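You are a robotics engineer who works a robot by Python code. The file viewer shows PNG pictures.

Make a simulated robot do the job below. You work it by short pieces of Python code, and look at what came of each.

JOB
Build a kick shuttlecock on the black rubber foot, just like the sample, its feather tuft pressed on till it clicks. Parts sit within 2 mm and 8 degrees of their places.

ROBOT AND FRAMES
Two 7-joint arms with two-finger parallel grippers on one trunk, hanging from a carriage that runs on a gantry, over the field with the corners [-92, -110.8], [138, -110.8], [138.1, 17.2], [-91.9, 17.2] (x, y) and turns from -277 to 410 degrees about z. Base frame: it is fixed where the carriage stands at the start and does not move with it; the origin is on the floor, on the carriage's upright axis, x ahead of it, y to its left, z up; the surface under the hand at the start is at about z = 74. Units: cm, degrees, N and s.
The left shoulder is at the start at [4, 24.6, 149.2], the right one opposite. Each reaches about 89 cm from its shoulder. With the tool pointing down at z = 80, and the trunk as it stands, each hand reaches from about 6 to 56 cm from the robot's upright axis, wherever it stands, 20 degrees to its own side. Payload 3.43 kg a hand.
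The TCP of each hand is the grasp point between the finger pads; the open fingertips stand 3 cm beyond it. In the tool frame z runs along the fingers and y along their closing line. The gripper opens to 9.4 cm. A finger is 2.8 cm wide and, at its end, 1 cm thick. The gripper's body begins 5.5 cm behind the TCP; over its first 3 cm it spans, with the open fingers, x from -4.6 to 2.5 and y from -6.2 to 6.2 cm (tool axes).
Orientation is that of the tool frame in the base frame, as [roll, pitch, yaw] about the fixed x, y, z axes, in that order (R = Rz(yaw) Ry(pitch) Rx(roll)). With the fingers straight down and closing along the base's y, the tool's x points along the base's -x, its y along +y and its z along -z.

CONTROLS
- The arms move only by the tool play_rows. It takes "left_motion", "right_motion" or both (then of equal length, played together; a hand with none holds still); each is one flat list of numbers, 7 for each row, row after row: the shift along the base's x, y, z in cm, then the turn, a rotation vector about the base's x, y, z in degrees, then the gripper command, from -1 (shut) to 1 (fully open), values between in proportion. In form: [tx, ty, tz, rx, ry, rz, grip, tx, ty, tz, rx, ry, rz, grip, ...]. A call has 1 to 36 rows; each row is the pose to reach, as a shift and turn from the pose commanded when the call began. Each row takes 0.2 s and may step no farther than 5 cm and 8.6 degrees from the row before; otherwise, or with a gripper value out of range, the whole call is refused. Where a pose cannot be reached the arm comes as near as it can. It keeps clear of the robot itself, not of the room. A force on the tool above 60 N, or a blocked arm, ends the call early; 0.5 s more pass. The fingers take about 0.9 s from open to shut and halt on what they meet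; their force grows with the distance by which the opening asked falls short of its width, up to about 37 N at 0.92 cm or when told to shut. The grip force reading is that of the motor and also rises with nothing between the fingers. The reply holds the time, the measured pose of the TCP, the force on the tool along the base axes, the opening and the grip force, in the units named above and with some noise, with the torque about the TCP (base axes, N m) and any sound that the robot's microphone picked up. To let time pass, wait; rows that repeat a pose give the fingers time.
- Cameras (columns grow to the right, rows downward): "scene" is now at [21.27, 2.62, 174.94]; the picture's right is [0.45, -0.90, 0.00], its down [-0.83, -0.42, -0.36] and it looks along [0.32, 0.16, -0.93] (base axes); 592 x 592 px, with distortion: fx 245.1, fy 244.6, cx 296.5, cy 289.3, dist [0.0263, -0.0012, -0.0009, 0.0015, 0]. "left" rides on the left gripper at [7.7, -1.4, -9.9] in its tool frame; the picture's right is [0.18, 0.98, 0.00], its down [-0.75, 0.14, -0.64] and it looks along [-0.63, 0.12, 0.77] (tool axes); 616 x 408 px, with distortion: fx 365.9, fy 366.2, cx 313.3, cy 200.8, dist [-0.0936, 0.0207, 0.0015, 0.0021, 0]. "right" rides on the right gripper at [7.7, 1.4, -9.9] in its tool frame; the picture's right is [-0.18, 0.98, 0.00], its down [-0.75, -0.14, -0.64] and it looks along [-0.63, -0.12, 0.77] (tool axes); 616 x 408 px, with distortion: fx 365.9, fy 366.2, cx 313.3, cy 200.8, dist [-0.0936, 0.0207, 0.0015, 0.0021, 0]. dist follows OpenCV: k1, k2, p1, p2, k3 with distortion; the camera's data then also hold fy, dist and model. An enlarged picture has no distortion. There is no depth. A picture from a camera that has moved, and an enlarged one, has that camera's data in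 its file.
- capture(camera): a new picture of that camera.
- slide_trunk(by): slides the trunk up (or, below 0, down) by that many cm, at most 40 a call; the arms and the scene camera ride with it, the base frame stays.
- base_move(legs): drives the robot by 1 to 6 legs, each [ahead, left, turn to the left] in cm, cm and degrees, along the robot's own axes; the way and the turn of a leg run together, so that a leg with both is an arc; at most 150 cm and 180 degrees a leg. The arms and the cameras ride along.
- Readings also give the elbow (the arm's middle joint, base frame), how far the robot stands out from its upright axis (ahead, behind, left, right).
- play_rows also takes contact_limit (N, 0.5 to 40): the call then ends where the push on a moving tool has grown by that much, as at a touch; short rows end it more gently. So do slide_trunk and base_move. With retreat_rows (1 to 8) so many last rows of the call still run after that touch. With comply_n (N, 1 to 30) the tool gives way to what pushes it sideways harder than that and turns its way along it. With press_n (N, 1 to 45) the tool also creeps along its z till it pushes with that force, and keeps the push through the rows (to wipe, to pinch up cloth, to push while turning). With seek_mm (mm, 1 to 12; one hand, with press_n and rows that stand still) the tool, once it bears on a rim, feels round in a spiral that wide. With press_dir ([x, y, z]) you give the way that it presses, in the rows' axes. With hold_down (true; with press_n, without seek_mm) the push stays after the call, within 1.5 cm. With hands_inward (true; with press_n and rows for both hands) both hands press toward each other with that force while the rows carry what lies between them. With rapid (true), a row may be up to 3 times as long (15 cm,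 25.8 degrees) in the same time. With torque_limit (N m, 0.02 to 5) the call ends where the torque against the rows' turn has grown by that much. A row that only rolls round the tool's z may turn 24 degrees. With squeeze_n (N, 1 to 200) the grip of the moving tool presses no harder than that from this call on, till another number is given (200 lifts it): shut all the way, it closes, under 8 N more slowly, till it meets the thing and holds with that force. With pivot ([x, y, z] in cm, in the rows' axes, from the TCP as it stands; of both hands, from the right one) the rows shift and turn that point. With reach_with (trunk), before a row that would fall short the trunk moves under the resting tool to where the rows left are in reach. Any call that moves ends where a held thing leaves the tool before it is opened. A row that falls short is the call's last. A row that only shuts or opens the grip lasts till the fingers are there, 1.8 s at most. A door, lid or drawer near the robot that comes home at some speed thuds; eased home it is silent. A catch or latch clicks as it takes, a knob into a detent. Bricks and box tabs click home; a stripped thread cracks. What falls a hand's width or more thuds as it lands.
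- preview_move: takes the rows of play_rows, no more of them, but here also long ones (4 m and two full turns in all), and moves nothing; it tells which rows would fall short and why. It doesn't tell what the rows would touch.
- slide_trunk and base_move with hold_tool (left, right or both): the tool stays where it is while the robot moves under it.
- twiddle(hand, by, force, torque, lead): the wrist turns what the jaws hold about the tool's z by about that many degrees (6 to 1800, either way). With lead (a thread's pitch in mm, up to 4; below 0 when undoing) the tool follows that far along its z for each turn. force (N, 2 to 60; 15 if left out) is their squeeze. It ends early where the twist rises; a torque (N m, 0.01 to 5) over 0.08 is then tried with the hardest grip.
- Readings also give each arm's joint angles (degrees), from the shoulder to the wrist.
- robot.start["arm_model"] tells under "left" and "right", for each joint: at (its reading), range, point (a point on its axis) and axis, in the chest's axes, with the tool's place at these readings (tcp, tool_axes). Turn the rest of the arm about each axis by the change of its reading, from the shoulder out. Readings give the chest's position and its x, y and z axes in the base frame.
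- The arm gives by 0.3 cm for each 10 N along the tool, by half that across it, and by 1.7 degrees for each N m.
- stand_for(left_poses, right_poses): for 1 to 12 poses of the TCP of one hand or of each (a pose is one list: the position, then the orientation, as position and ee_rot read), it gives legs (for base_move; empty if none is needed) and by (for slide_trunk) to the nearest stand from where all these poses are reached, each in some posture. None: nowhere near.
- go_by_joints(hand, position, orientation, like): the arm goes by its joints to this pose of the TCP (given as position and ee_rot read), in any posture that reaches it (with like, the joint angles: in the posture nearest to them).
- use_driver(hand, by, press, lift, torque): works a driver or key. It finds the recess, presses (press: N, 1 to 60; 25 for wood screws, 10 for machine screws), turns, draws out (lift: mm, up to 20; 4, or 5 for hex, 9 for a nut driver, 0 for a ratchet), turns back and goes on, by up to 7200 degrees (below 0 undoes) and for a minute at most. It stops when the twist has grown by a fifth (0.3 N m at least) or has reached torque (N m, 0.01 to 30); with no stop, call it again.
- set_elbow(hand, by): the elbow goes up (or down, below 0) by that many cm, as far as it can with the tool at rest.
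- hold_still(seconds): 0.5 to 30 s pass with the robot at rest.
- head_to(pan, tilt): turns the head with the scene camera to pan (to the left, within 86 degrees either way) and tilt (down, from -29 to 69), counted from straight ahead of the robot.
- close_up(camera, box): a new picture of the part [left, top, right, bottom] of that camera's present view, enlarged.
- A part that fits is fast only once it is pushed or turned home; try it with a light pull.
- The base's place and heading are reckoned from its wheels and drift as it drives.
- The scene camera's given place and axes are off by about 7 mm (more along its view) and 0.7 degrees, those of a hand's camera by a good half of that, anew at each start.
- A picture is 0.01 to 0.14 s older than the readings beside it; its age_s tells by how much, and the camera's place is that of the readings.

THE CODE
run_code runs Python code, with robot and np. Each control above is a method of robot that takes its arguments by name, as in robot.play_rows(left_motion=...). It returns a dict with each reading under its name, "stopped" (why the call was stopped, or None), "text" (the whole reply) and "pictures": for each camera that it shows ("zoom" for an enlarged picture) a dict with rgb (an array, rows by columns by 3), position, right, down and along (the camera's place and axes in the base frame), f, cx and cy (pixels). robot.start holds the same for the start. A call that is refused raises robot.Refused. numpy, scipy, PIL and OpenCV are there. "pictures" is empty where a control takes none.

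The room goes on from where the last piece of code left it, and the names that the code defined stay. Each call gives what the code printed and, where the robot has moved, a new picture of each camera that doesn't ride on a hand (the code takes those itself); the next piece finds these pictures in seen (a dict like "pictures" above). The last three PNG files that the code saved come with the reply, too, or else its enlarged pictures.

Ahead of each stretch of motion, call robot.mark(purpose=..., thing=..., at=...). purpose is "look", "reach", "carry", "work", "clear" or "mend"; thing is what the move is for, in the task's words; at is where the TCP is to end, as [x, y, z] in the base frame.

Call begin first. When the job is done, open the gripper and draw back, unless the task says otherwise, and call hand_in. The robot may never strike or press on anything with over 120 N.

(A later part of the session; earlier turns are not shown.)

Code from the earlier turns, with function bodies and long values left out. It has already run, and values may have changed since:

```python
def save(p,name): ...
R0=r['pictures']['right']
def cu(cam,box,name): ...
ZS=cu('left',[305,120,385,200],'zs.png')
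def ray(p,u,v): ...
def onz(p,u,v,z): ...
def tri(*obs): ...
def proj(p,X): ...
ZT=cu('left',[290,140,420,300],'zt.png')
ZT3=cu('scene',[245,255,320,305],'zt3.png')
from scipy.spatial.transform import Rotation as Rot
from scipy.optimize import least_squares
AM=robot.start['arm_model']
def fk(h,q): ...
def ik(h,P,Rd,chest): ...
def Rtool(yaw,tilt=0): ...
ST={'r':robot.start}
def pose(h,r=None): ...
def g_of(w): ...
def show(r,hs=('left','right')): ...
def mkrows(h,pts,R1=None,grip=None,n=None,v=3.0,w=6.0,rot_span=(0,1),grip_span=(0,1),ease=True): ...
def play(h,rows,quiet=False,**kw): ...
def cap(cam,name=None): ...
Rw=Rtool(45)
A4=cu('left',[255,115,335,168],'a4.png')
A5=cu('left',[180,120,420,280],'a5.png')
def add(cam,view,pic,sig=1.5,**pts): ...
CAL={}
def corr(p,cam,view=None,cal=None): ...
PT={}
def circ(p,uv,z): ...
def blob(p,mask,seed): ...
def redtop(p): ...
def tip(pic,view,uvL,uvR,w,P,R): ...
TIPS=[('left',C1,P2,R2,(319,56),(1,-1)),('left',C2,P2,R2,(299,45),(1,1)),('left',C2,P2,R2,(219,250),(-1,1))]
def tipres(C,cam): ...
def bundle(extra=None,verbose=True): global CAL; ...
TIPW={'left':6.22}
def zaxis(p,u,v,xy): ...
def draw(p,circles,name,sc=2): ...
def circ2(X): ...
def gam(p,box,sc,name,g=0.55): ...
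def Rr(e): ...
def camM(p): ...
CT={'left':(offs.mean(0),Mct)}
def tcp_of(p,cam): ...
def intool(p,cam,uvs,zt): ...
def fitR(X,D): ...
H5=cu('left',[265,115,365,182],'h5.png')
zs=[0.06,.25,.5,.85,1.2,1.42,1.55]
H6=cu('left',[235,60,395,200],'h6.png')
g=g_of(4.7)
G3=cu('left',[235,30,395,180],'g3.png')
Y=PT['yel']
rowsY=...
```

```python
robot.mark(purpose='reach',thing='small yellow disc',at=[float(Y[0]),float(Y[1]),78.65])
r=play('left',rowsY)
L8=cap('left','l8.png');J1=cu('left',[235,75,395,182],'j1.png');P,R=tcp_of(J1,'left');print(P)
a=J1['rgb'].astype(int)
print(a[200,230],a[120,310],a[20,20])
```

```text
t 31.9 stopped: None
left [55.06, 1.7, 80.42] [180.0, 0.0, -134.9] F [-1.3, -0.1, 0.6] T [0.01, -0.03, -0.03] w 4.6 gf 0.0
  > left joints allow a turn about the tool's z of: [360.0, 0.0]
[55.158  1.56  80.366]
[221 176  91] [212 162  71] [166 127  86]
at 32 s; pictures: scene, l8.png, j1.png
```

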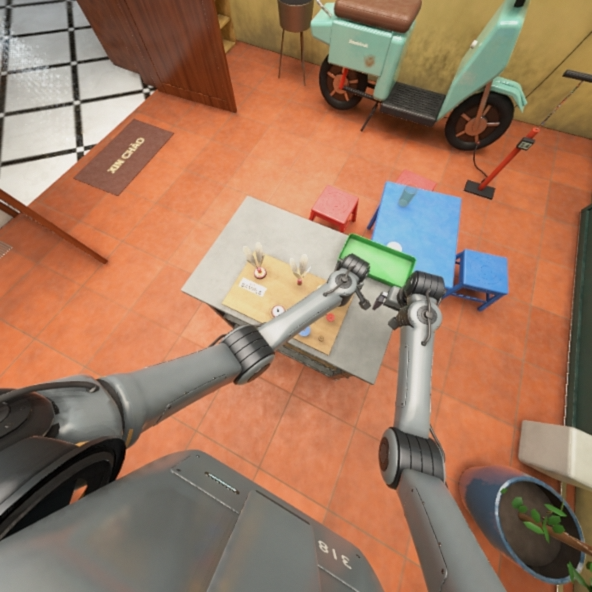

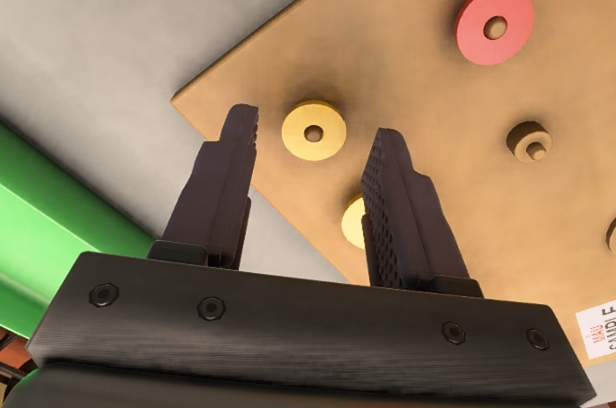

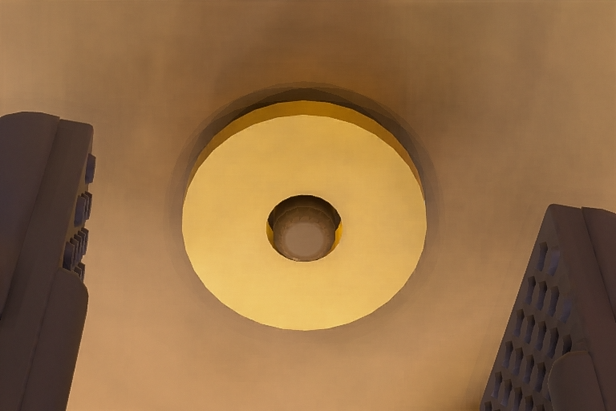

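```python
o,h=blob(J1,(a[...,0]>195)&(a[...,1]>145)&(a[...,1]-a[...,2]>62),(230,230))
for z in (76.2,76.3,76.4): print(z,circ2(intool(J1,'left',o[::3],80.39-z)))
print(intool(J1,'left',[(303.5,238)],80.39-76.57))
F3=onz(corr(G3,'left'),302,304,78.13);print(F3,intool(G3,'left',[(302,304)],81.72-78.13))
```

```text
76.2 (array([-0.115,  0.016]), np.float64(2.792), np.float64(0.0045))
76.3 (array([-0.057,  0.006]), np.float64(2.772), np.float64(0.0045))
76.4 (array([-0.   , -0.005]), np.float64(2.752), np.float64(0.0044))
[[-0.022 -0.001  3.82 ]]
[41.129 19.106 78.13 ] [[-0.074 -0.038  3.59 ]]
at 32 s; pictures: none, as the robot has not moved
```

```python
d=np.array([0.04,0.04,-1.7])
rows=[[d[0]*.6,d[1]*.6,d[2]*.35,0,0,0,g_of(4.6)],[d[0],d[1],d[2]*.75,0,0,0,g_of(4.3)],[*d,0,0,0,g_of(3.9)],[*d,0,0,0,-1]]
r=play('left',rows,squeeze_n=18)
J2=cu('left',[235,100,395,207],'j2.png');print(tcp_of(J2,'left')[0])
```

```text
t 33.7 stopped: None
left [55.23, 1.59, 78.72] [180.0, 0.0, -134.9] F [0.2, 0.2, 0.2] T [0.01, 0.03, 0.0] w 2.7 gf 16.4
  > left joints allow a turn about the tool's z of: [310.0, 0.0]
[55.269  1.786 78.846]
at 34 s; pictures: scene, j2.png
```

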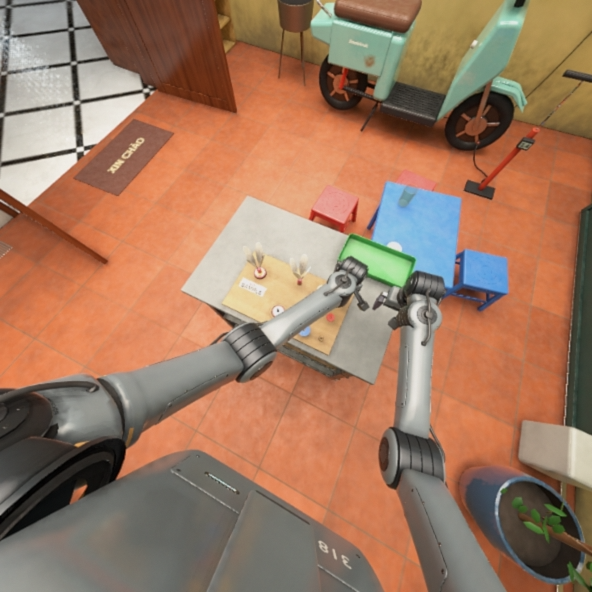

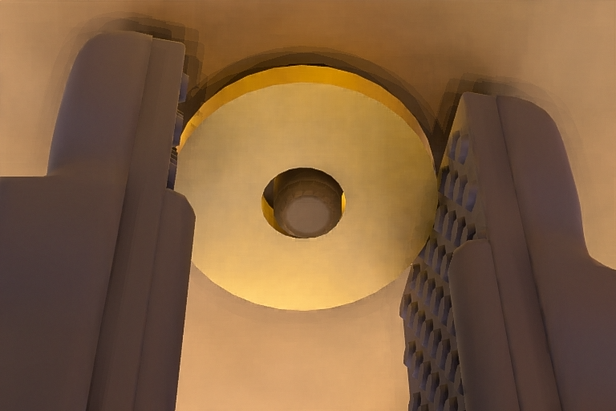

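```python
hy=circ2(intool(J2,'left',[(261.5,202),(345.5,204),(303,167.5),(303,238.5)],2.47));print(hy)
P=np.array([55.22,1.69,78.76]);ST['r']=dict(ST['r'],left_position=list(P))
tgt=np.r_[np.array([41.12,19.09])-(Rw@np.r_[hy[0],0])[:2],81.32];print(tgt)
robot.mark(purpose='carry',thing='small yellow disc',at=[float(tgt[0]),float(tgt[1]),79.6])
rows=mkrows('left',[[P[0],P[1],81.0],[50,3.2,82.1],[44,9.5,82.2],[tgt[0]+.1,tgt[1]-1.2,82.2],tgt+[0,0,.3]],n=14)
rows=np.vstack([[[0,0,0.35,0,0,0,-1],[0,0,1.0,0,0,0,-1]],rows[1:],[[*(tgt-P),0,0,0,-1]]])
r=play('left',rows)
J3=cu('left',[235,30,395,200],'j3.png');J4=cu('left',[265,115,365,182],'j4.png');print(tcp_of(J3,'left')[0]);gam(J4,(200,130,400,310),5,'o1.png')
```

```text
(array([ 0.037, -0.006]), np.float64(0.874), np.float64(0.0001))
[41.142 19.121 81.32 ]
t 37.4 stopped: None
left [41.11, 19.23, 81.25] [180.0, 0.0, -134.9] F [-0.3, 0.4, -0.8] T [0.03, 0.0, 0.0] w 2.7 gf 16.6
  > left joints allow a turn about the tool's z of: [280.0, -180.0]
[41.17  19.201 81.288]
at 37 s; pictures: scene, j3.png, j4.png, o1.png
```

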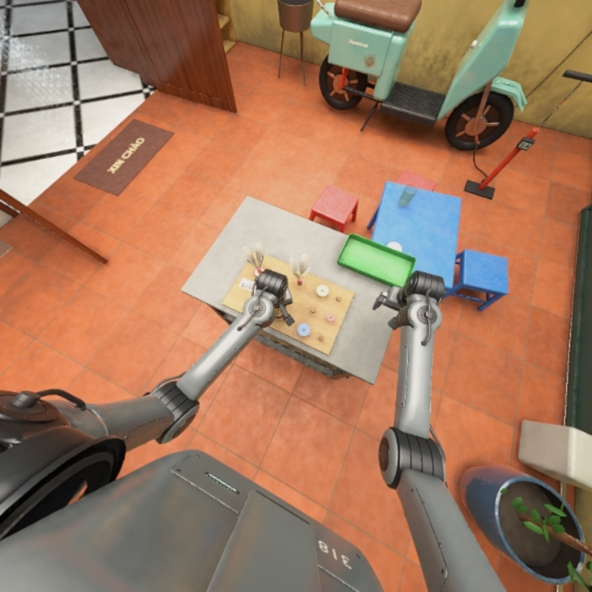

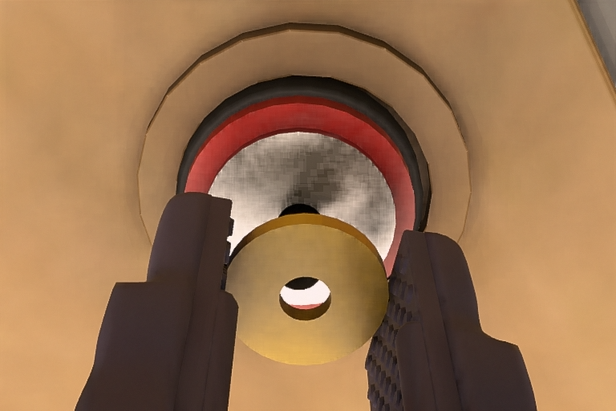

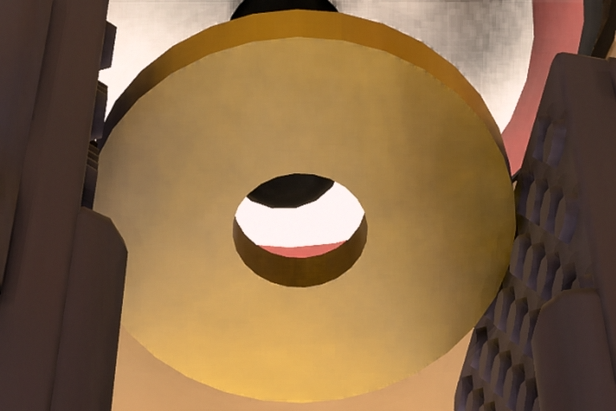

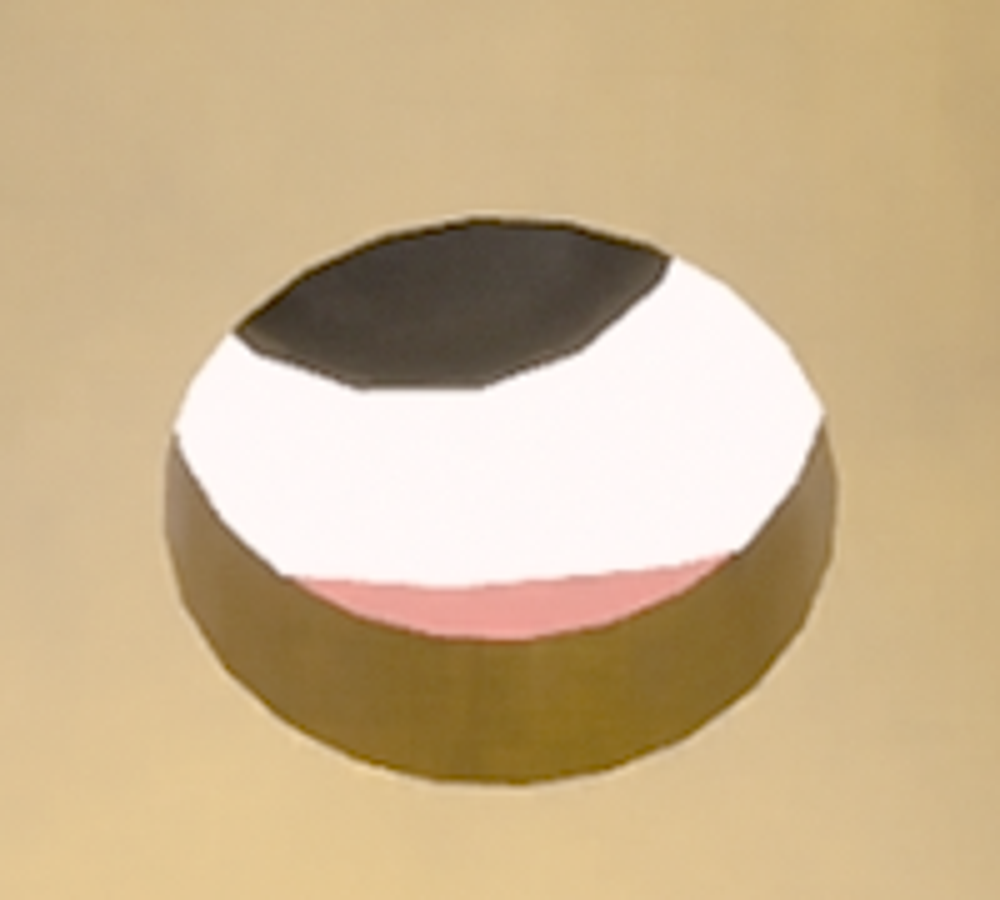

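```python
s5=lambda pts:[(200+(u+.5)/5-.5,130+(v+.5)/5-.5) for u,v in pts]
hh=circ2(intool(J4,'left',s5([(165,500),(838,505),(490,216),(500,785),(300,272),(700,272),(290,725),(700,730)]),2.47));print(hh)
for zt in (3.15,3.25,3.35): print(zt,fitR(intool(J4,'left',s5([(255,352),(360,390),(482,389),(582,350),(655,290)]),zt),.8))
```

```text
(array([ 0.04 , -0.011]), np.float64(0.875), np.float64(0.0012))
3.15 (array([ 0.154, -0.151]), np.float64(0.0012))
3.25 (array([ 0.091, -0.139]), np.float64(0.001))
3.35 (array([ 0.028, -0.128]), np.float64(0.0008))
at 37 s; pictures: none, as the robot has not moved
```

```python
zs=[0.05,.2,.4,.65,1.0,1.35,1.55,1.66]
r=play('left',[[0.04,-0.09,-z,0,0,0,-1] for z in zs],contact_limit=9)
J5=cu('left',[235,60,395,200],'j5.png');print(tcp_of(J5,'left')[0])
```

```text
t 39.4 stopped: None
left [41.09, 19.1, 79.67] [180.0, 0.0, -134.9] F [0.5, 0.4, -0.4] T [0.02, 0.01, -0.02] w 2.7 gf 16.5
  > left joints allow a turn about the tool's z of: [290.0, -180.0]
[41.135 19.103 79.668]
at 39 s; pictures: scene, j5.png
```

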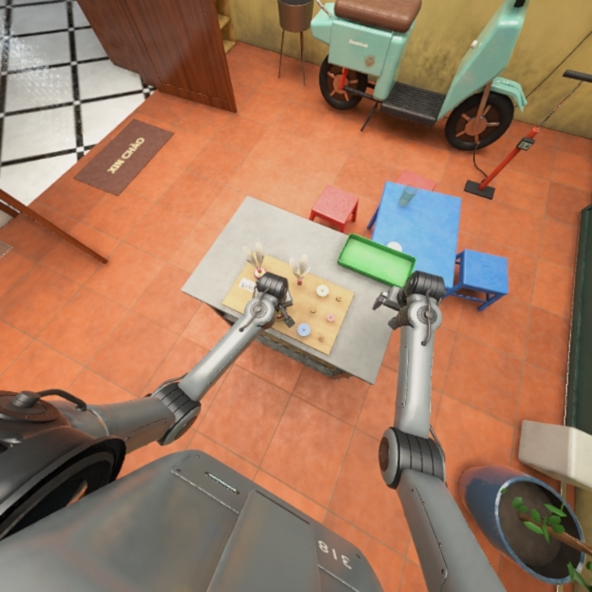

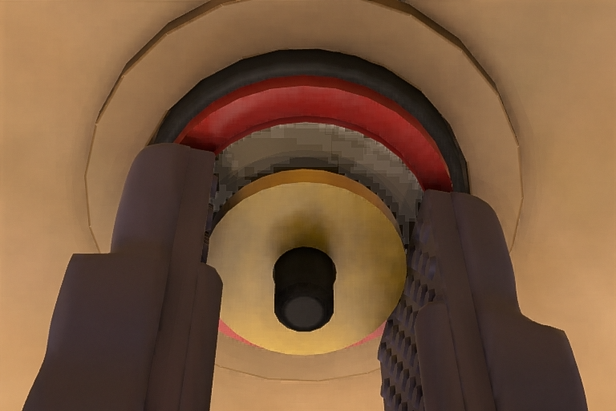

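```python
T=PT['tuft']
qa=corr(A5,'left','L1');qs=corr(ZT3,'scene','S0')
for nm,ua,us in (('a',(203,237),(500,330)),('b',(187,353),(461,249)),('c',(345,373),(371,277)),('d',(382,262),(381,370))):
    X,e=tri((qa,*ua),(qs,*us));print(nm,X,e,np.degrees(np.arctan2(X[1]-T[1],X[0]-T[0])).round(),np.hypot(*(X-T)[:2]).round(2))
X,e=tri((corr(ZT,'left','L0'),196,323),(qs,187,248));S=PT['samp'];print('sample feather',X,np.degrees(np.arctan2(X[1]-S[1],X[0]-S[0])))
def gp(G,yaw,tilt,back=2.0):
    R=Rtool(yaw,tilt);return np.array(G)-back*R[:,2],R
for dz in (-15,-20,-25):
    ch=np.array([0,0,149.17+dz]);print(dz)
    for G,yaw in (([T[0],T[1],77.95],31),([T[0],T[1],82],31),([41.13,19.1,81],31),([41.13,19.1,79],45),([41.13,19.1,79],63)):
        P_,R_=gp(G,yaw,63);q,e,el=ik('right',P_,R_,ch);print(' R',G,yaw,q.round(0),round(e,2),el.round(0))
ps=[list(gp(G,y,63)[0])+list(Rot.from_matrix(Rtool(y,63)).as_euler('xyz',degrees=True)) for G,y in (([T[0],T[1],77.95],31),([41.13,19.1,79],45))]
print(robot.stand_for(right_poses=[[float(v) for v in p] for p in ps])['text'])
```

```text
a [55.2   13.981 90.559] [0.242, 0.242] -81.0 3.27
b [58.225 17.237 90.973] [0.017, 0.017] 1.0 3.55
c [54.706 20.408 91.338] [0.219, 0.219] 90.0 3.2
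d [51.452 18.079 90.099] [0.097, 0.097] 165.0 3.34
sample feather [52.46  28.805 91.432] -79.1089723667929
-15
 R [np.float64(54.678968614961434), np.float64(17.20573843247723), 77.95] 31 [ 13. -17. -37.  48.  10.  -5.  -1.] 0.0 [ 14. -13. 104.]
 R [np.float64(54.678968614961434), np.float64(17.20573843247723), 82] 31 [ 11. -14. -40.  60.  11. -14.  -1.] 0.0 [ 12. -15. 103.]
 R [41.13, 19.1, 81] 31 [ -4.  -8. -55.  74.  25. -13.  -2.] 0.0 [  4. -17. 101.]
 R [41.13, 19.1, 79] 45 [ -4.  -6. -44.  73.   2. -12.  -7.] 0.0 [  4. -19. 101.]
 R [41.13, 19.1, 79] 63 [ -0.  -8. -29.  70. -27. -17. -15.] 0.0 [  6. -18. 101.]
-20
 R [np.float64(54.678968614961434), np.float64(17.20573843247723), 77.95] 31 [ 10. -13. -41.  62.  12. -15.  -1.] 0.0 [ 12. -15.  98.]
 R [np.float64(54.678968614961434), np.float64(17.20573843247723), 82] 31 [ 10. -11. -43.  71.  13. -23.  -1.] 0.0 [ 12. -16.  97.]
 R [41.13, 19.1, 81] 31 [ -3.  -6. -58.  84.  29. -22.  -5.] 0.0 [  4. -18.  96.]
 R [41.13, 19.1, 79] 45 [ -5.  -4. -47.  84.   4. -21.  -6.] 0.0 [  3. -20.  95.]
 R [41.13, 19.1, 79] 63 [ -2.  -7. -31.  81. -27. -24. -11.] 0.0 [  5. -19.  96.]
-25
 R [np.float64(54.678968614961434), np.float64(17.20573843247723), 77.95] 31 [ 10. -11. -43.  73.  14. -24.  -1.] 0.0 [ 12. -16.  92.]
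 R [np.float64(54.678968614961434), np.float64(17.20573843247723), 82] 31 [ 10. -10. -45.  80.  15. -31.  -0.] 0.0 [ 12. -17.  92.]
 R [41.13, 19.1, 81] 31 [ -2.  -5. -61.  92.  33. -29.  -7.] 0.0 [  4. -19.  91.]
 R [41.13, 19.1, 79] 45 [ -4.  -2. -49.  93.   6. -29.  -5.] 0.0 [  4. -21.  90.]
 R [41.13, 19.1, 79] 63 [ -3.  -6. -32.  91. -28. -31.  -6.] 0.0 [  5. -20.  91.]
legs: [[0.0, 7.5, 0.0]]
by: -10.0
at 39 s; pictures: scene
```

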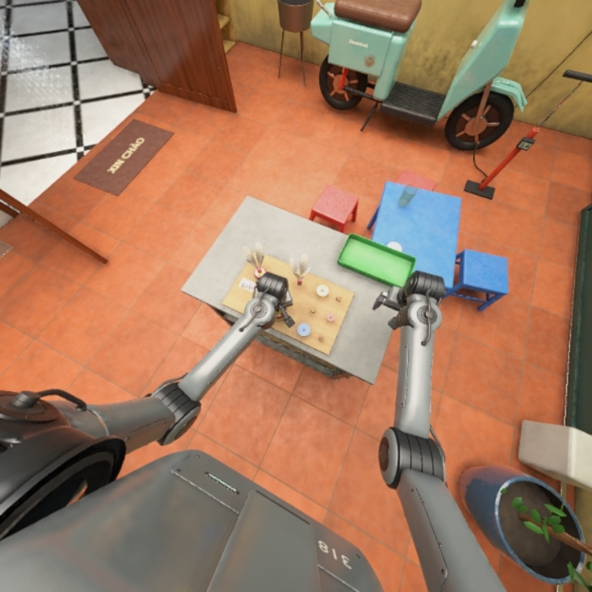

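```python
def quills(q,uv,z):
    X=np.array([onz(q,u,v,z)[:2] for u,v in uv]);c=X.mean(0);b=np.degrees(np.arctan2(X[:,1]-c[1],X[:,0]-c[0]))
    return c,b.round(),np.degrees(np.angle(np.exp(4j*np.radians(b)).mean())/4).round(1)
print(quills(corr(A4,'left','L1'),[(280,254),(331,262),(273,296),(321,302)],78.69))
print(quills(corr(ZS,'left','L0'),[(289,280),(318,266),(336,287),(307,301)],79.7))
robot.mark(purpose='clear',thing='small yellow disc',at=[32,34,100])
g=g_of(4.2)
r=play('left',[[0,0,-0.08,0,0,0,g],[0,0,0.7,0,0,0,g],[0,0,2.6,0,0,0,g]])
G4=cu('left',[235,20,395,170],'g4.png');print(tcp_of(G4,'left')[0])
```

```text
(array([54.714, 17.236]), array([-89., 178.,   1.,  90.]), np.float64(-0.0))
(array([51.674, 32.167]), array([-90., 180.,  91.,  -1.]), np.float64(-0.1))
t 41.1 stopped: None
left [40.96, 19.06, 82.14] [180.0, 0.0, -134.9] F [0.5, 0.0, 0.1] T [0.01, -0.01, 0.01] w 4.2 gf 0.0
  > left joints allow a turn about the tool's z of: [230.0, -170.0]
[40.914 19.051 82.159]
at 41 s; pictures: scene, g4.png
```

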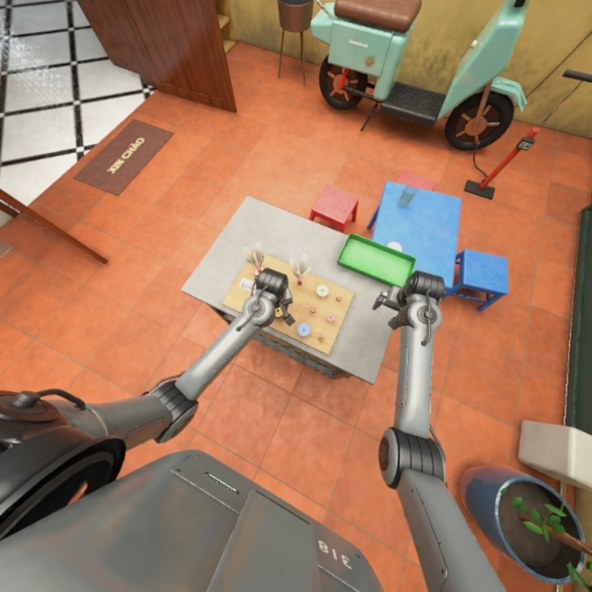

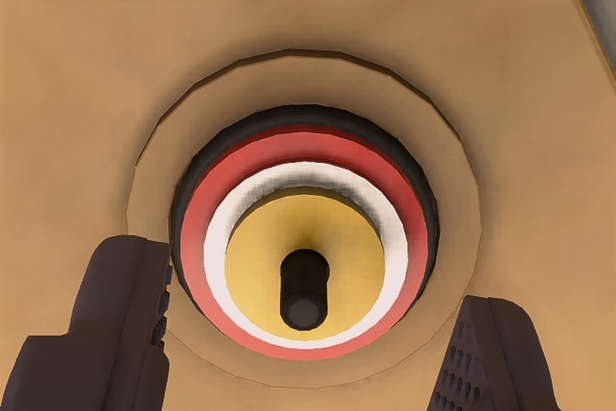

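```python
def Rup(yaw,tilt): return Rtool(yaw,tilt)@np.diag([-1.,-1,1])
print(Rup(45,63))
def ik2(h,P,Rd,chest,q0):
    m=AM[h];lo,hi=np.array(m['range']).T;mid=(lo+hi)/2;half=(hi-lo)/2
    def f(q):
        p,R,_=fk(h,q);return np.r_[(p+chest-P),30*Rot.from_matrix(R@Rd.T).as_rotvec(),0.15*((q-mid)/half)**4]
    s=least_squares(f,np.clip(q0,lo+1,hi-1),bounds=(lo,hi));return s.x,np.linalg.norm(s.fun[:6]),fk(h,s.x)[2]+chest
GT=np.array([54.69,17.22,77.95]);GF=np.array([41.1,19.08,79.0])
for h,seeds in (('right',([10,10,-60,70,40,-30,150],[10,-10,-40,70,-40,-30,-150],[10,10,-60,70,40,-30,-150],[10,-10,-40,70,-40,-30,150])),('left',([10,10,-40,80,70,-60,110],[10,10,-40,80,70,-60,-110],[10,10,-40,80,-70,-60,110],[10,10,-40,80,-70,-60,-110]))):
  for dz in (-15,-25):
    ch=np.array([0,0,149.17+dz])
    for G in (GT,GF):
        R_=Rup(45,63);P_=G-2*R_[:,2];seen_=[]
        for q0 in seeds:
            q,e,el=ik2(h,P_,R_,ch,np.array(q0,float))
            if e<.3 and not any(np.abs(q-s).max()<5 for s in seen_): seen_.append(q);print(h,dz,G,q.round(0),round(e,2),el.round(0))
print(ST['r']['right_joint angles'],ST['r']['left_joint angles'])
```

```text
[[ 0.321  0.707  0.63 ]
 [ 0.321 -0.707  0.63 ]
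 [ 0.891  0.    -0.454]]
right -15 [54.69 17.22 77.95] [ 13. -19. -17.  48. -14.  -9. 159.] 0.0 [ 14. -13. 104.]
right -15 [54.69 17.22 77.95] [  40.   -1.  -98.   48.   16.  -10. -120.] 0.0 [ 26. -21. 108.]
right -15 [41.1  19.08 79.  ] [-10. -14. -31.  73.  -6. -13. 159.] 0.0 [  1. -15. 102.]
right -15 [41.1  19.08 79.  ] [  34.    5. -105.   71.   30.  -26. -130.] 0.0 [ 22. -25. 105.]
right -25 [54.69 17.22 77.95] [  6. -17. -22.  73. -13. -27. 165.] 0.0 [ 10. -14.  93.]
right -25 [54.69 17.22 77.95] [  49.    9.  -97.   74.   10.  -25. -118.] 0.0 [ 29. -27. 102.]
right -25 [41.1  19.08 79.  ] [-13. -12. -37.  93.  -1. -28. 160.] 0.0 [ -1. -16.  92.]
right -25 [41.1  19.08 79.  ] [  44.   11. -107.   92.   28.  -41. -129.] 0.0 [ 27. -28.  99.]
left -15 [54.69 17.22 77.95] [  40.    8. -104.   53.   49.  -85.  -94.] 0.0 [ 25.  26. 108.]
left -15 [54.69 17.22 77.95] [  49.    8. -101.   56.  -40.  -87.  -13.] 0.0 [ 29.  26. 111.]
left -15 [41.1  19.08 79.  ] [  -9.  -10.  -34.   76.   76.  -11. -167.] 0.0 [  2.  17. 101.]
left -15 [41.1  19.08 79.  ] [  41.   23. -104.   87.  -21. -107.  -23.] 0.0 [ 25.  35. 109.]
left -25 [54.69 17.22 77.95] [  49.   21.  -92.   83.  -17. -102.  -44.] 0.0 [ 29.  34. 103.]
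left -25 [41.1  19.08 79.  ] [-17. -18. -28. 100.  72.  -6. 169.] 0.0 [-3. 13. 93.]
[21.4, -3.9, -10.8, 74.3, 3.3, -96.0, 8.1] [-2.4, 2.8, -14.0, 99.1, 17.9, -96.4, 41.4]
at 41 s; pictures: none, as the robot has not moved
```

```python
RU=Rup(45,63);ch=np.array([0,0,134.17])
PG=GT-2*RU[:,2];STAGE=PG-8*RU[:,2]+[0,0,10];print(PG,STAGE)
qT,e,el=ik2('right',STAGE,RU,ch,np.array([49,9,-97,74,10,-25,-118.]));print(qT.round(0),e,el)
q0=np.array(ST['r']['right_joint angles'])
pR,RR=pose('right')
N=24;rowsR=[]
for i in range(1,N+1):
    t=i/N;s=0.6*t+0.4*(3*t*t-2*t**3);p,R,el=fk('right',q0+(qT-q0)*s);p=p+ch
    if i%3==0: print(i,p.round(1),R[:,2].round(2),'cam',(p+R@[7.7,1.4,-9.9]).round(1),el.round(0))
    rowsR.append(np.r_[p-pR,Rot.from_matrix(R@RR.T).as_rotvec(degrees=True),1+(g_of(4.0)-1)*t])
rowsR=np.array(rowsR)
Rs=Rot.from_rotvec(np.vstack([[0,0,0],rowsR[:,3:6]]),degrees=True);print(np.degrees((Rs[1:]*Rs[:-1].inv()).magnitude()).max(),rowsR[-1])
rowsL=mkrows('left',[[39.5,21,87],[31,35,100]],Rtool(0),None,n=12)
rowsL=np.vstack([rowsL,np.repeat(rowsL[-1:],N-12,0)])
fl=lambda a:[float(x) for x in np.array(a).ravel()]
print(robot.preview_move(left_motion=fl(rowsL),right_motion=fl(rowsR))['text'])
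```

```text
[53.43  15.96  78.858] [48.39 10.92 92.49]
[  49.   22.  -98.   95.   13.  -33. -121.] 0.00017104561166678424 [ 28.313 -34.342 112.451]
3 [ 58.4 -12.9  88.7] [ 0.18 -0.05 -0.98] cam [ 49.  -13.4  97. ] [ 20. -23. -30.]
6 [61.8 -9.3 92.6] [ 0.41 -0.07 -0.91] cam [ 51.7 -12.8  99.2] [ 22. -24. -29.]
9 [63.7 -4.4 96.3] [ 0.61 -0.03 -0.79] cam [ 54.6 -11.  102.1] [ 24. -26. -28.]
12 [63.3  1.1 98.8] [ 0.76  0.09 -0.65] cam [ 56.6  -7.5 105.1] [ 25. -27. -27.]
15 [60.7  6.1 99.2] [ 0.81  0.25 -0.53] cam [ 56.4  -2.7 107.1] [ 26. -29. -25.]
18 [56.7  9.5 97.6] [ 0.78  0.41 -0.47] cam [ 53.8   1.9 107.3] [ 27. -31. -24.]
21 [52.2 10.9 95. ] [ 0.71  0.54 -0.45] cam [ 49.7   4.9 105.8] [ 28. -33. -23.]
24 [48.4 10.9 92.5] [ 0.63  0.63 -0.45] cam [ 45.6   6.2 103.8] [ 28. -34. -22.]
11.322692042965427 [  -6.34    25.85     6.83    72.582   29.991 -118.127   -0.149]
left hand would fall short: row 7, 8, 9, 10, 11, 12, 13, 14, 15, 16, 17, 18, 19, 20, 21, 22, 23, 24 (row 7: the arm would meet the robot's body; short by 2.8 cm and 4.0 degrees; another posture of the arm reaches the last pose; with reach_with the robot looks for a place from which the rows are in reach)
right hand would fall short: row 19 (row 19: the arm would meet the robot's body; short by 1.1 cm and 202.0 degrees; another posture of the arm reaches the last pose; with reach_with the robot looks for a place from which the rows are in reach)
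at 41 s; pictures: scene
```

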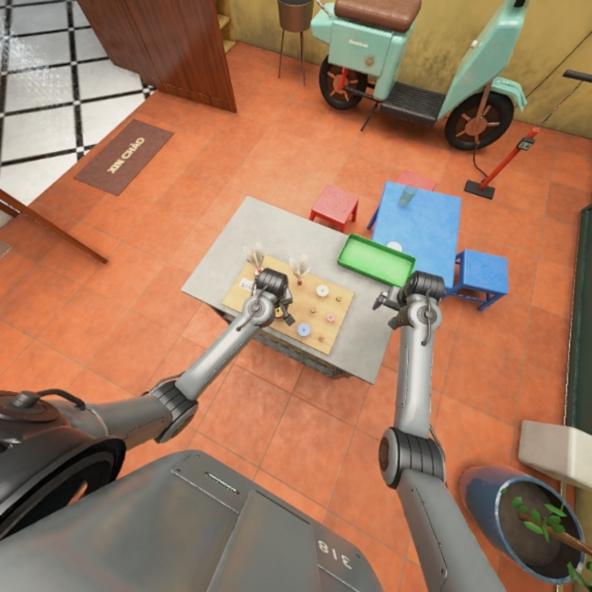

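```python
for P_,yaw,tilt in (([35,38,95],-30,20),([34,38,95],-45,20),([35,36,94],-20,15),([36,40,94],-40,15)):
    R_=Rtool(yaw,tilt);rows=mkrows('left',[[40,21,86],P_],R_,None,w=6.8)
    t,M=CT['left'];Mc=R_@M;pc=dict(position=np.array(P_)-[0,0,10]+R_@t,right=Mc[:,0],down=Mc[:,1],along=Mc[:,2],f=365.9,cx=313.3,cy=200.8)
    print(P_,yaw,tilt,len(rows),pc['position'],proj(pc,[[41.1,19.1,77],[41.1,19.1,80]]).round().tolist(),robot.preview_move(left_motion=fl(rows))['text'])
```

```text
[35, 38, 95] -30 20 15 [25.042 41.931 91.594] [[114.0, 176.0], [100.0, 211.0]] every row is in reach
[34, 38, 95] -45 20 17 [25.398 44.374 91.594] [[188.0, 208.0], [179.0, 240.0]] every row is in reach
[35, 36, 94] -20 15 13 [25.088 37.931 91.492] [[85.0, 179.0], [65.0, 217.0]] every row is in reach
[36, 40, 94] -40 15 16 [27.346 45.205 91.492] [[123.0, 226.0], [109.0, 260.0]] every row is in reach
at 41 s; pictures: scene
```

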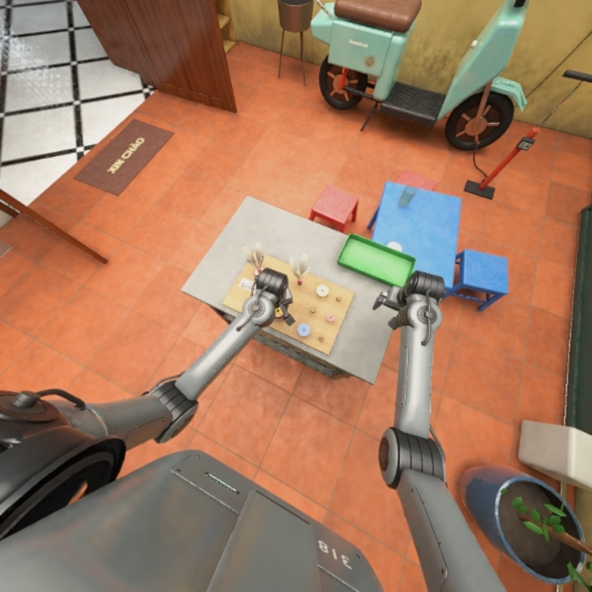

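```python
robot.mark(purpose='clear',thing='small yellow disc',at=[35,37,95])
r=play('left',mkrows('left',[[40,21,86],[35,37,95]],Rtool(-24,20),None,w=6.8))
L9=cap('left','l9.png')
STAGE=PG-11*RU[:,2]+[0,0,10];print(STAGE)
qT,e,el=ik2('right',STAGE,RU,ch,np.array([49,9,-97,74,10,-25,-118.]));print(qT.round(0),e,el)
q0=np.array(r['right_joint angles'])
ftips=np.array([[54.7,13.7,91],[51.2,17.2,91],[58.2,17.2,91]])
for s in np.linspace(0,1,11):
    p,R,el=fk('right',q0+(qT-q0)*s);p=p+ch
    pts=np.array([p+R@[x,y,z] for x in (-1.4,1.4) for y in (-5.7,-4.7,4.7,5.7) for z in (3,0,-3)]+[p+R@[x,y,-5.5] for x in (-4.6,2.5) for y in (-6.2,6.2)])
    print(round(s,1),p.round(1),pts[:,2].min().round(1),np.linalg.norm(pts[:,None]-ftips[None],axis=2).min().round(1))
```

```text
t 45.0 stopped: None
left [35.07, 37.12, 94.84] [-179.7, 20.1, 156.2] F [0.1, -0.6, -0.4] T [0.0, 0.02, -0.05] w 4.2 gf 0.0
  > left joints allow a turn about the tool's z of: [0.0, -40.0]
[46.5    9.03  93.852]
[  49.   26.  -98.  101.   15.  -36. -123.] 0.00020516603839524012 [ 27.563 -36.764 112.847]
0.0 [ 54.8 -15.   85.6] 82.6 22.6
0.1 [ 58.8 -13.   89.3] 85.4 20.1
0.2 [ 61.6 -10.4  92.9] 88.0 17.7
0.3 [63.3 -7.1 96. ] 90.3 15.7
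0.4 [63.7 -3.6 98.5] 92.3 14.2
0.5 [ 63.   0. 100.] 93.6 13.3
0.6 [ 61.2   3.4 100.5] 94.1 12.9
0.7 [ 58.5   6.1 100. ] 94.1 11.4
0.8 [55.1  8.1 98.6] 93.6 7.3
0.9 [51.   9.1 96.5] 92.6 4.8
1.0 [46.5  9.  93.9] 91.2 6.8
at 45 s; pictures: scene, l9.png
```

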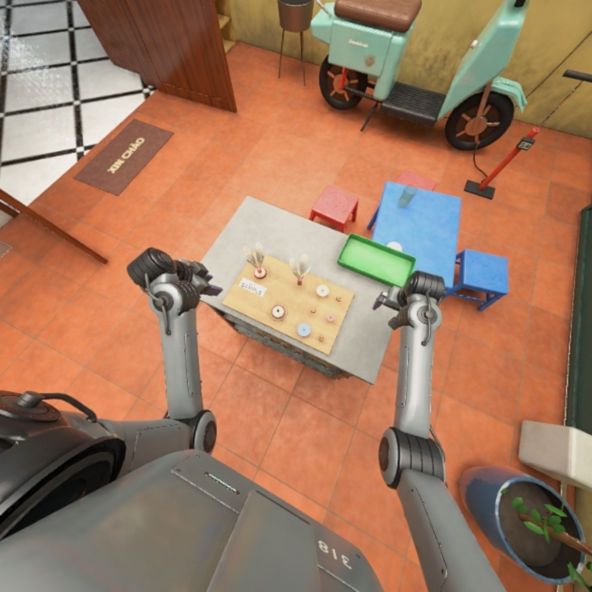

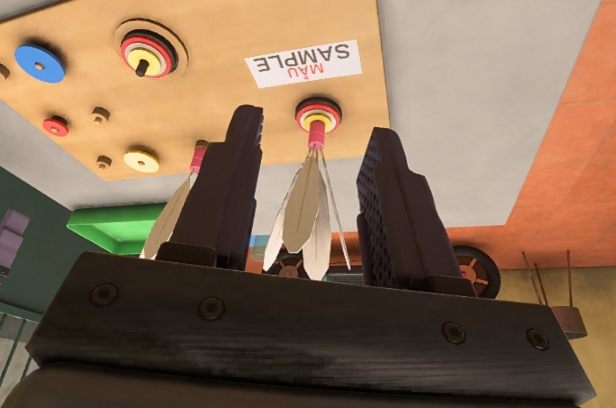

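```python
K1=cu('left',[100,10,200,85],'k1.png');K2=cu('left',[270,90,370,165],'k2.png')
robot.mark(purpose='reach',thing='feather tuft',at=fl(PG))
r=robot.go_by_joints(hand='right',position=fl(STAGE),orientation=fl(Rot.from_matrix(RU).as_euler('xyz',degrees=True)),like=fl(qT));ST['r']=r;show(r,('right',));print(r['right_joint angles'],r['right_elbow'])
R1=cap('right','r1.png');RP=[(r['right_position'],r['right_ee_rot'],R1),(robot.start['right_position'],robot.start['right_ee_rot'],R0)]
```

```text
t 48.7 stopped: None
right [46.44, 9.0, 93.84] [179.5, -63.0, 45.5] F [-0.4, 0.6, -0.1] T [0.04, 0.0, 0.01] w 9.43 gf 0.0
[47.7, 26.2, -97.3, 101.2, 14.4, -35.3, -124.1] [27.04, -36.67, 112.7]
at 49 s; pictures: scene, k1.png, k2.png, r1.png
```

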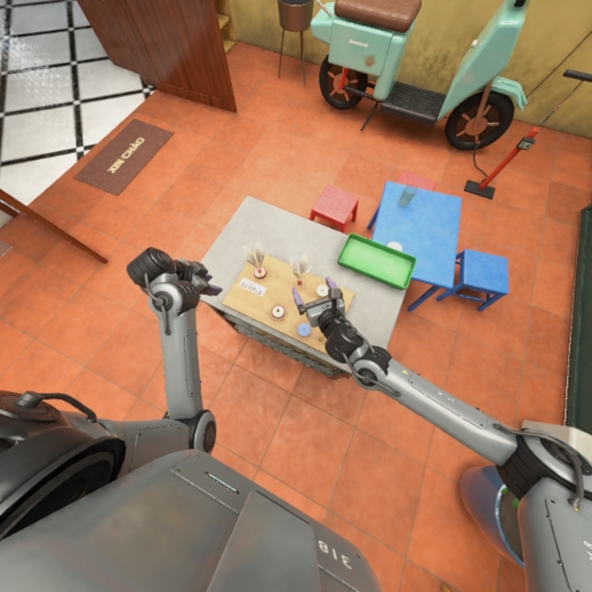

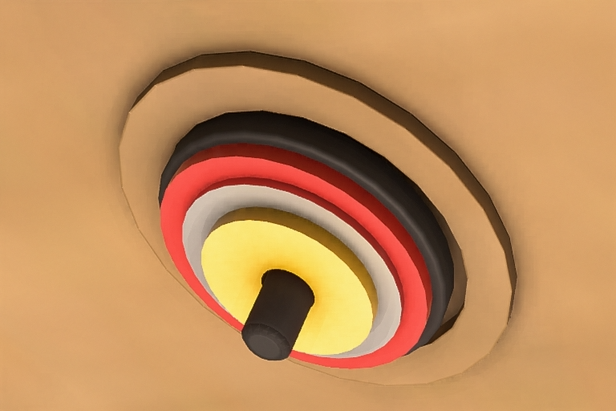

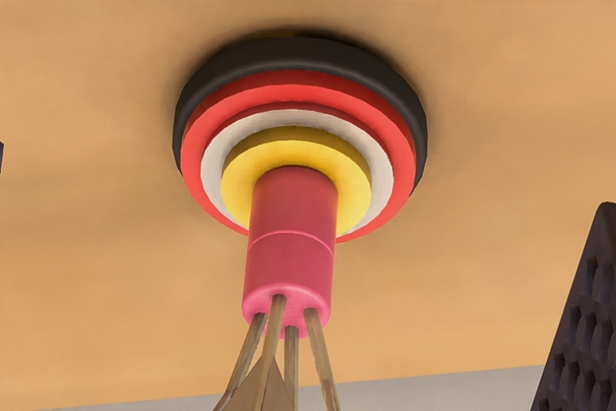

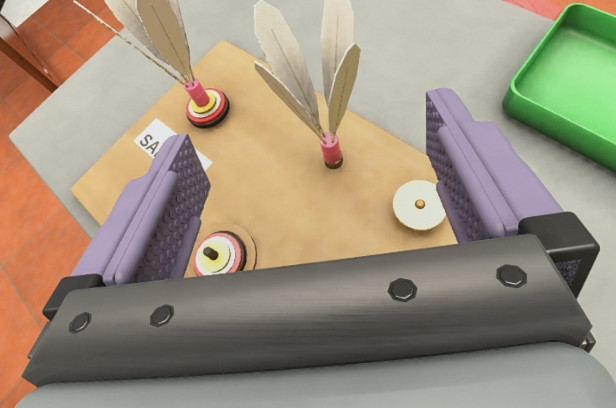

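```python
M1=cu('right',[285,115,385,182],'m1.png');M2=cu('right',[170,215,270,282],'m2.png');M3=cu('right',[385,80,475,240],'m3.png')
```

```text
at 49 s; pictures: m1.png, m2.png, m3.png
```

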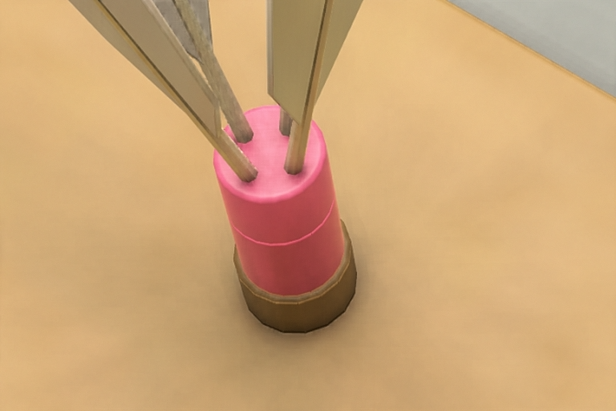

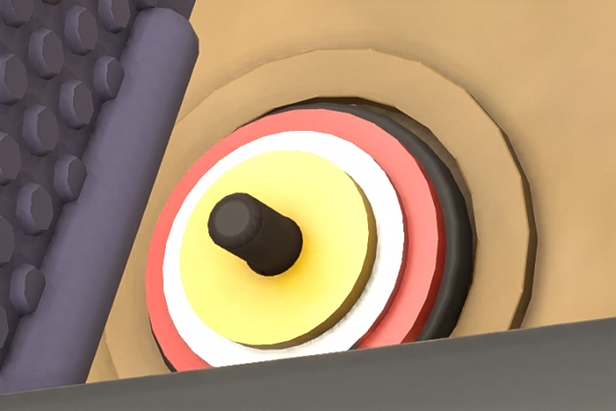

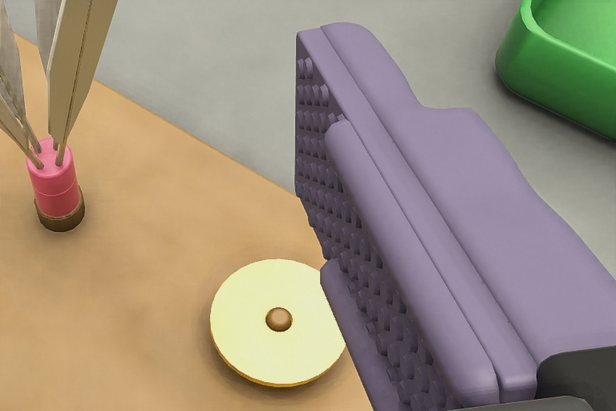

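```python
M4=cu('right',[140,120,260,200],'m4.png');M5=cu('right',[140,30,290,130],'m5.png');M6=cu('scene',[285,270,395,380],'m6.png')
```

```text
at 49 s; pictures: m4.png, m5.png, m6.png
```

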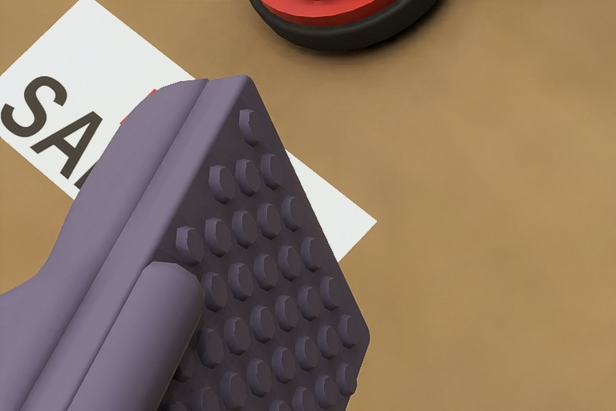

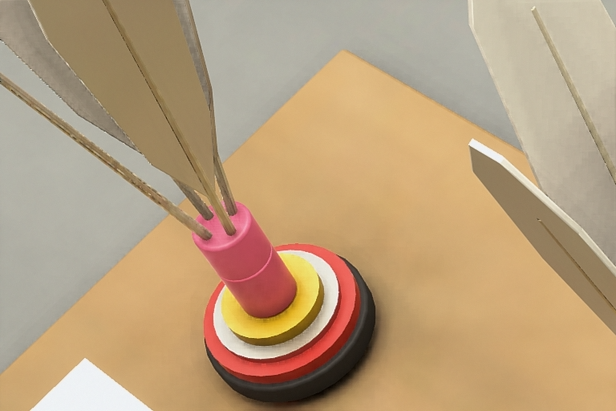

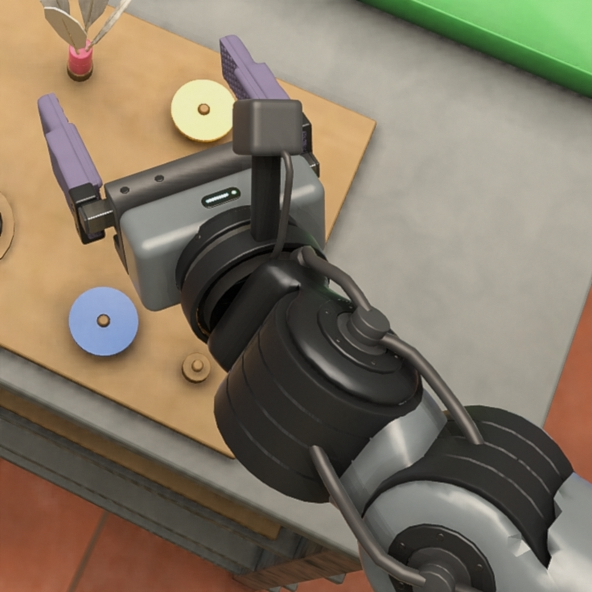

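```python
def fitCT(pairs):
    Ms=Rot.from_matrix([Rr(e).T@camM(p) for _,e,p in pairs]);M=Ms.mean().as_matrix()
    offs=np.array([(camM(p)@M.T).T@(p['position']-np.array(P)) for P,e,p in pairs]);print(offs);return offs.mean(0),M
CT['right']=fitCT(RP)
add('right','R1',M1,2,tuft=(270,153))
add('right','R1',M2,2,foot2=(230,217))
add('right','R1',M3,1.5,byel=(279,317))
add('right','R1',M5,2.5,samp=(221,225),cFL=(344,50))
add('right','R1',R1,1,cNL=(70,190))
add('right','R0',R0,1,cFR=(445,46))
add('left','L9',K1,2,foot2=(264,346))
add('left','L9',K2,2.5,samp=(286,312))
add('left','L10',G4,2,foot2=(303.5,314))
TIPS[:]=[t for t in TIPS if t[0]=='left']
# order: first (+x,-y), then (+x,+y), then (-x,+y); for the right hand the far corner seen is on the -y finger
TR=[(M4,(248,75)),(M3,(297,31)),(M4,(371,340))]
def tipres(C,cam):
    if cam=='left': L=[(t[1],t[4]) for t in TIPS if t[0]=='left']
    else: L=TR
    pts=[]
    for p,uv in L:
        P,R=tcp_of(p,cam);o,d=ray(corr(p,cam,None,C),*uv);o=R.T@(o-P);d=R.T@d;pts.append(o+d*(3-o[2])/d[2])
    pts=np.array(pts)
    if cam=='right': pts=np.array([pts[1],pts[0],pts[2]])*[1,-1,1]
    return pts
TIPS.append(('right',));TIPW['right']=9.43
print(tipres(CAL,'right'))
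ex=lambda P:[(P['foot2'][2]-P['foot'][2])/.02]
bundle(ex);print(tipres(CAL,'right'));print({k:v for k,v in CAL.items() if k[0] in 'RL'})
```

```text
[[ 7.717  1.55  -9.88 ]
 [ 7.772  1.354 -9.916]]
[[ 1.633 -4.546  3.   ]
 [ 1.569  4.908  3.   ]
 [-1.172  4.905  3.   ]]
cost 58.94306061722909 n 97
blue [39.146  8.155 76.62 ] [0.05  0.055 0.09 ]
byel [55.075  8.093 76.616] [0.055 0.048 0.093]
cFL [60.054 39.002 74.953] [0.094 0.104 0.111]
cFR [59.934 -2.856 74.958] [0.081 0.053 0.108]
cNL [35.312 38.973 74.964] [0.078 0.116 0.109]
cNR [35.281 -2.847 74.958] [0.095 0.097 0.112]
foot [41.172 19.124 78.163] [0.048 0.048 0.071]
foot2 [41.042 19.058 78.165] [0.046 0.047 0.071]
red [47.112  8.125 76.618] [0.044 0.046 0.088]
samp [51.704 32.133 79.586] [0.067 0.053 0.089]
sred [47.03   1.634 76.61 ] [0.052 0.049 0.092]
tuft [54.659 17.116 78.722] [0.057 0.056 0.105]
white [39.156  1.601 76.638] [0.067 0.072 0.139]
yel [55.053  1.628 76.626] [0.056 0.046 0.09 ]
left [ 0.147 -0.141 -0.093 -0.576 -0.24  -0.035]
right [ 0.212  0.209 -0.085  0.158 -0.062  0.198]
scene [ 0.058 -0.212  0.775  0.35   0.471  0.654]
[('sred', 'S0', array([-0.8,  1.5])), ('cNL', 'L5', array([ 0.8, -1.6]))]
[[ 1.421 -4.785  3.   ]
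 [ 1.398  4.8    3.   ]
 [-1.376  4.803  3.   ]]
{'L0': array([-0.025,  0.027, -0.013, -0.019, -0.043, -0.001]), 'L1': array([ 0.041,  0.034,  0.024, -0.042,  0.037,  0.025]), 'L10': array([-0.027,  0.047,  0.008, -0.021, -0.012, -0.002]), 'L2': array([-0.029,  0.031,  0.005, -0.015, -0.016, -0.03 ]), 'L3': array([-0.018, -0.065, -0.007,  0.023,  0.006,  0.015]), 'L5': array([ 0.007, -0.042, -0.008,  0.027,  0.006, -0.015]), 'L6': array([ 0.027, -0.004, -0.   ,  0.001,  0.013, -0.003]), 'L9': array([-0.011, -0.033, -0.011,  0.031, -0.016,  0.011]), 'R0': array([ 0.006,  0.006,  0.   , -0.006,  0.006,  0.004]), 'R1': array([-0.011, -0.007, -0.004,  0.012, -0.01 , -0.005])}
at 49 s; pictures: none, as the robot has not moved
```

```python
GT=np.array([PT['tuft'][0],PT['tuft'][1],78.0]);PG=GT-2*RU[:,2]
robot.mark(purpose='reach',thing='feather tuft',at=fl(PG))
r=robot.slide_trunk(by=-10);ST['r']=r;show(r);print(r['right_joint angles'])
R2=cap('right','r2.png');RP.append((r['right_position'],r['right_ee_rot'],R2))
N1=cu('right',[270,40,390,120],'n1.png')
La=cap('left','la.png')
rowsA=mkrows('right',[PG],RU,g_of(3.8),n=9,grip_span=(0,.7))
print(robot.preview_move(right_motion=fl(rowsA))['text'])
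```

```text
t 50.5 stopped: None
left [35.14, 36.94, 85.09] [-179.8, 20.0, 156.2] F [-0.2, -1.2, -0.2] T [0.05, 0.01, 0.02] w 4.2 gf 0.1
right [46.52, 8.95, 83.98] [179.7, -63.1, 45.5] F [-0.6, 1.0, -0.1] T [0.01, -0.05, 0.02] w 9.43 gf 0.0
[47.9, 26.2, -97.5, 101.1, 14.5, -35.3, -123.9]
every row is in reach
at 50 s; pictures: scene, r2.png, n1.png, la.png
```

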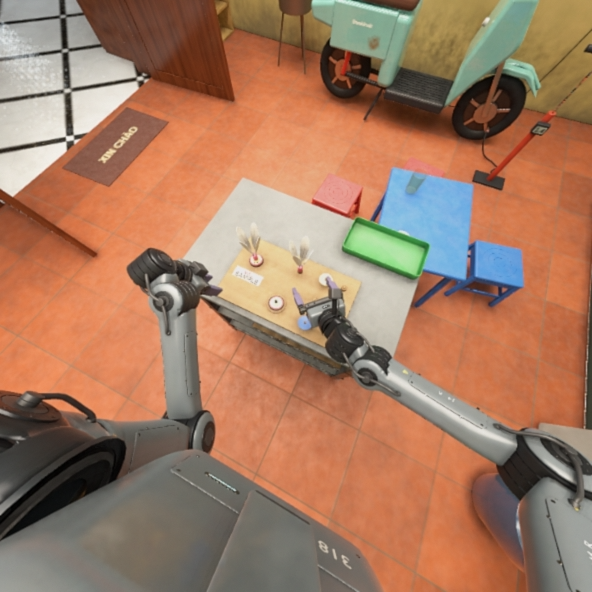

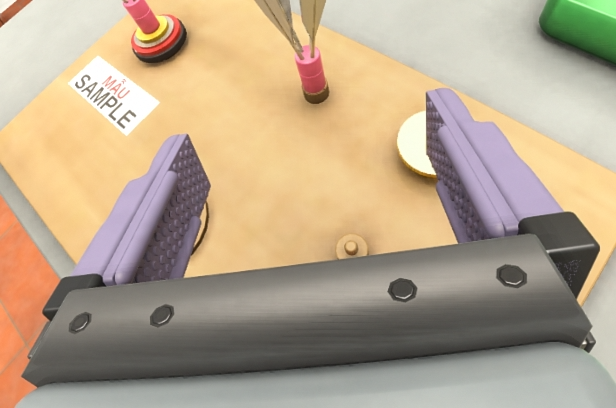

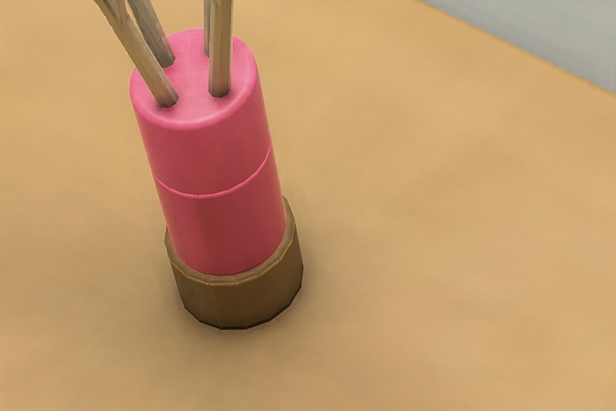

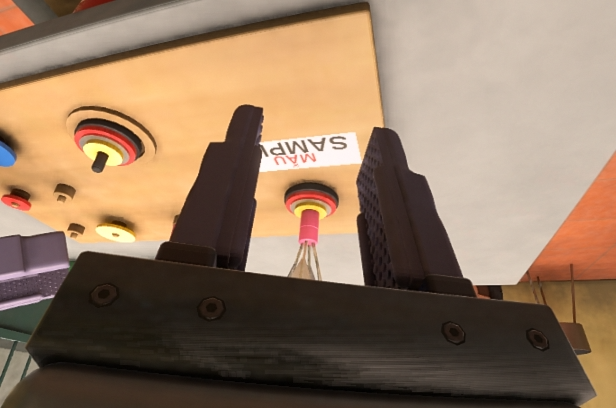

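```python
K3=cu('left',[45,100,165,200],'k3.png');K4=cu('left',[255,175,365,255],'k4.png');N2=cu('right',[300,215,400,275],'n2.png')
```

```text
at 50 s; pictures: k3.png, k4.png, n2.png
```

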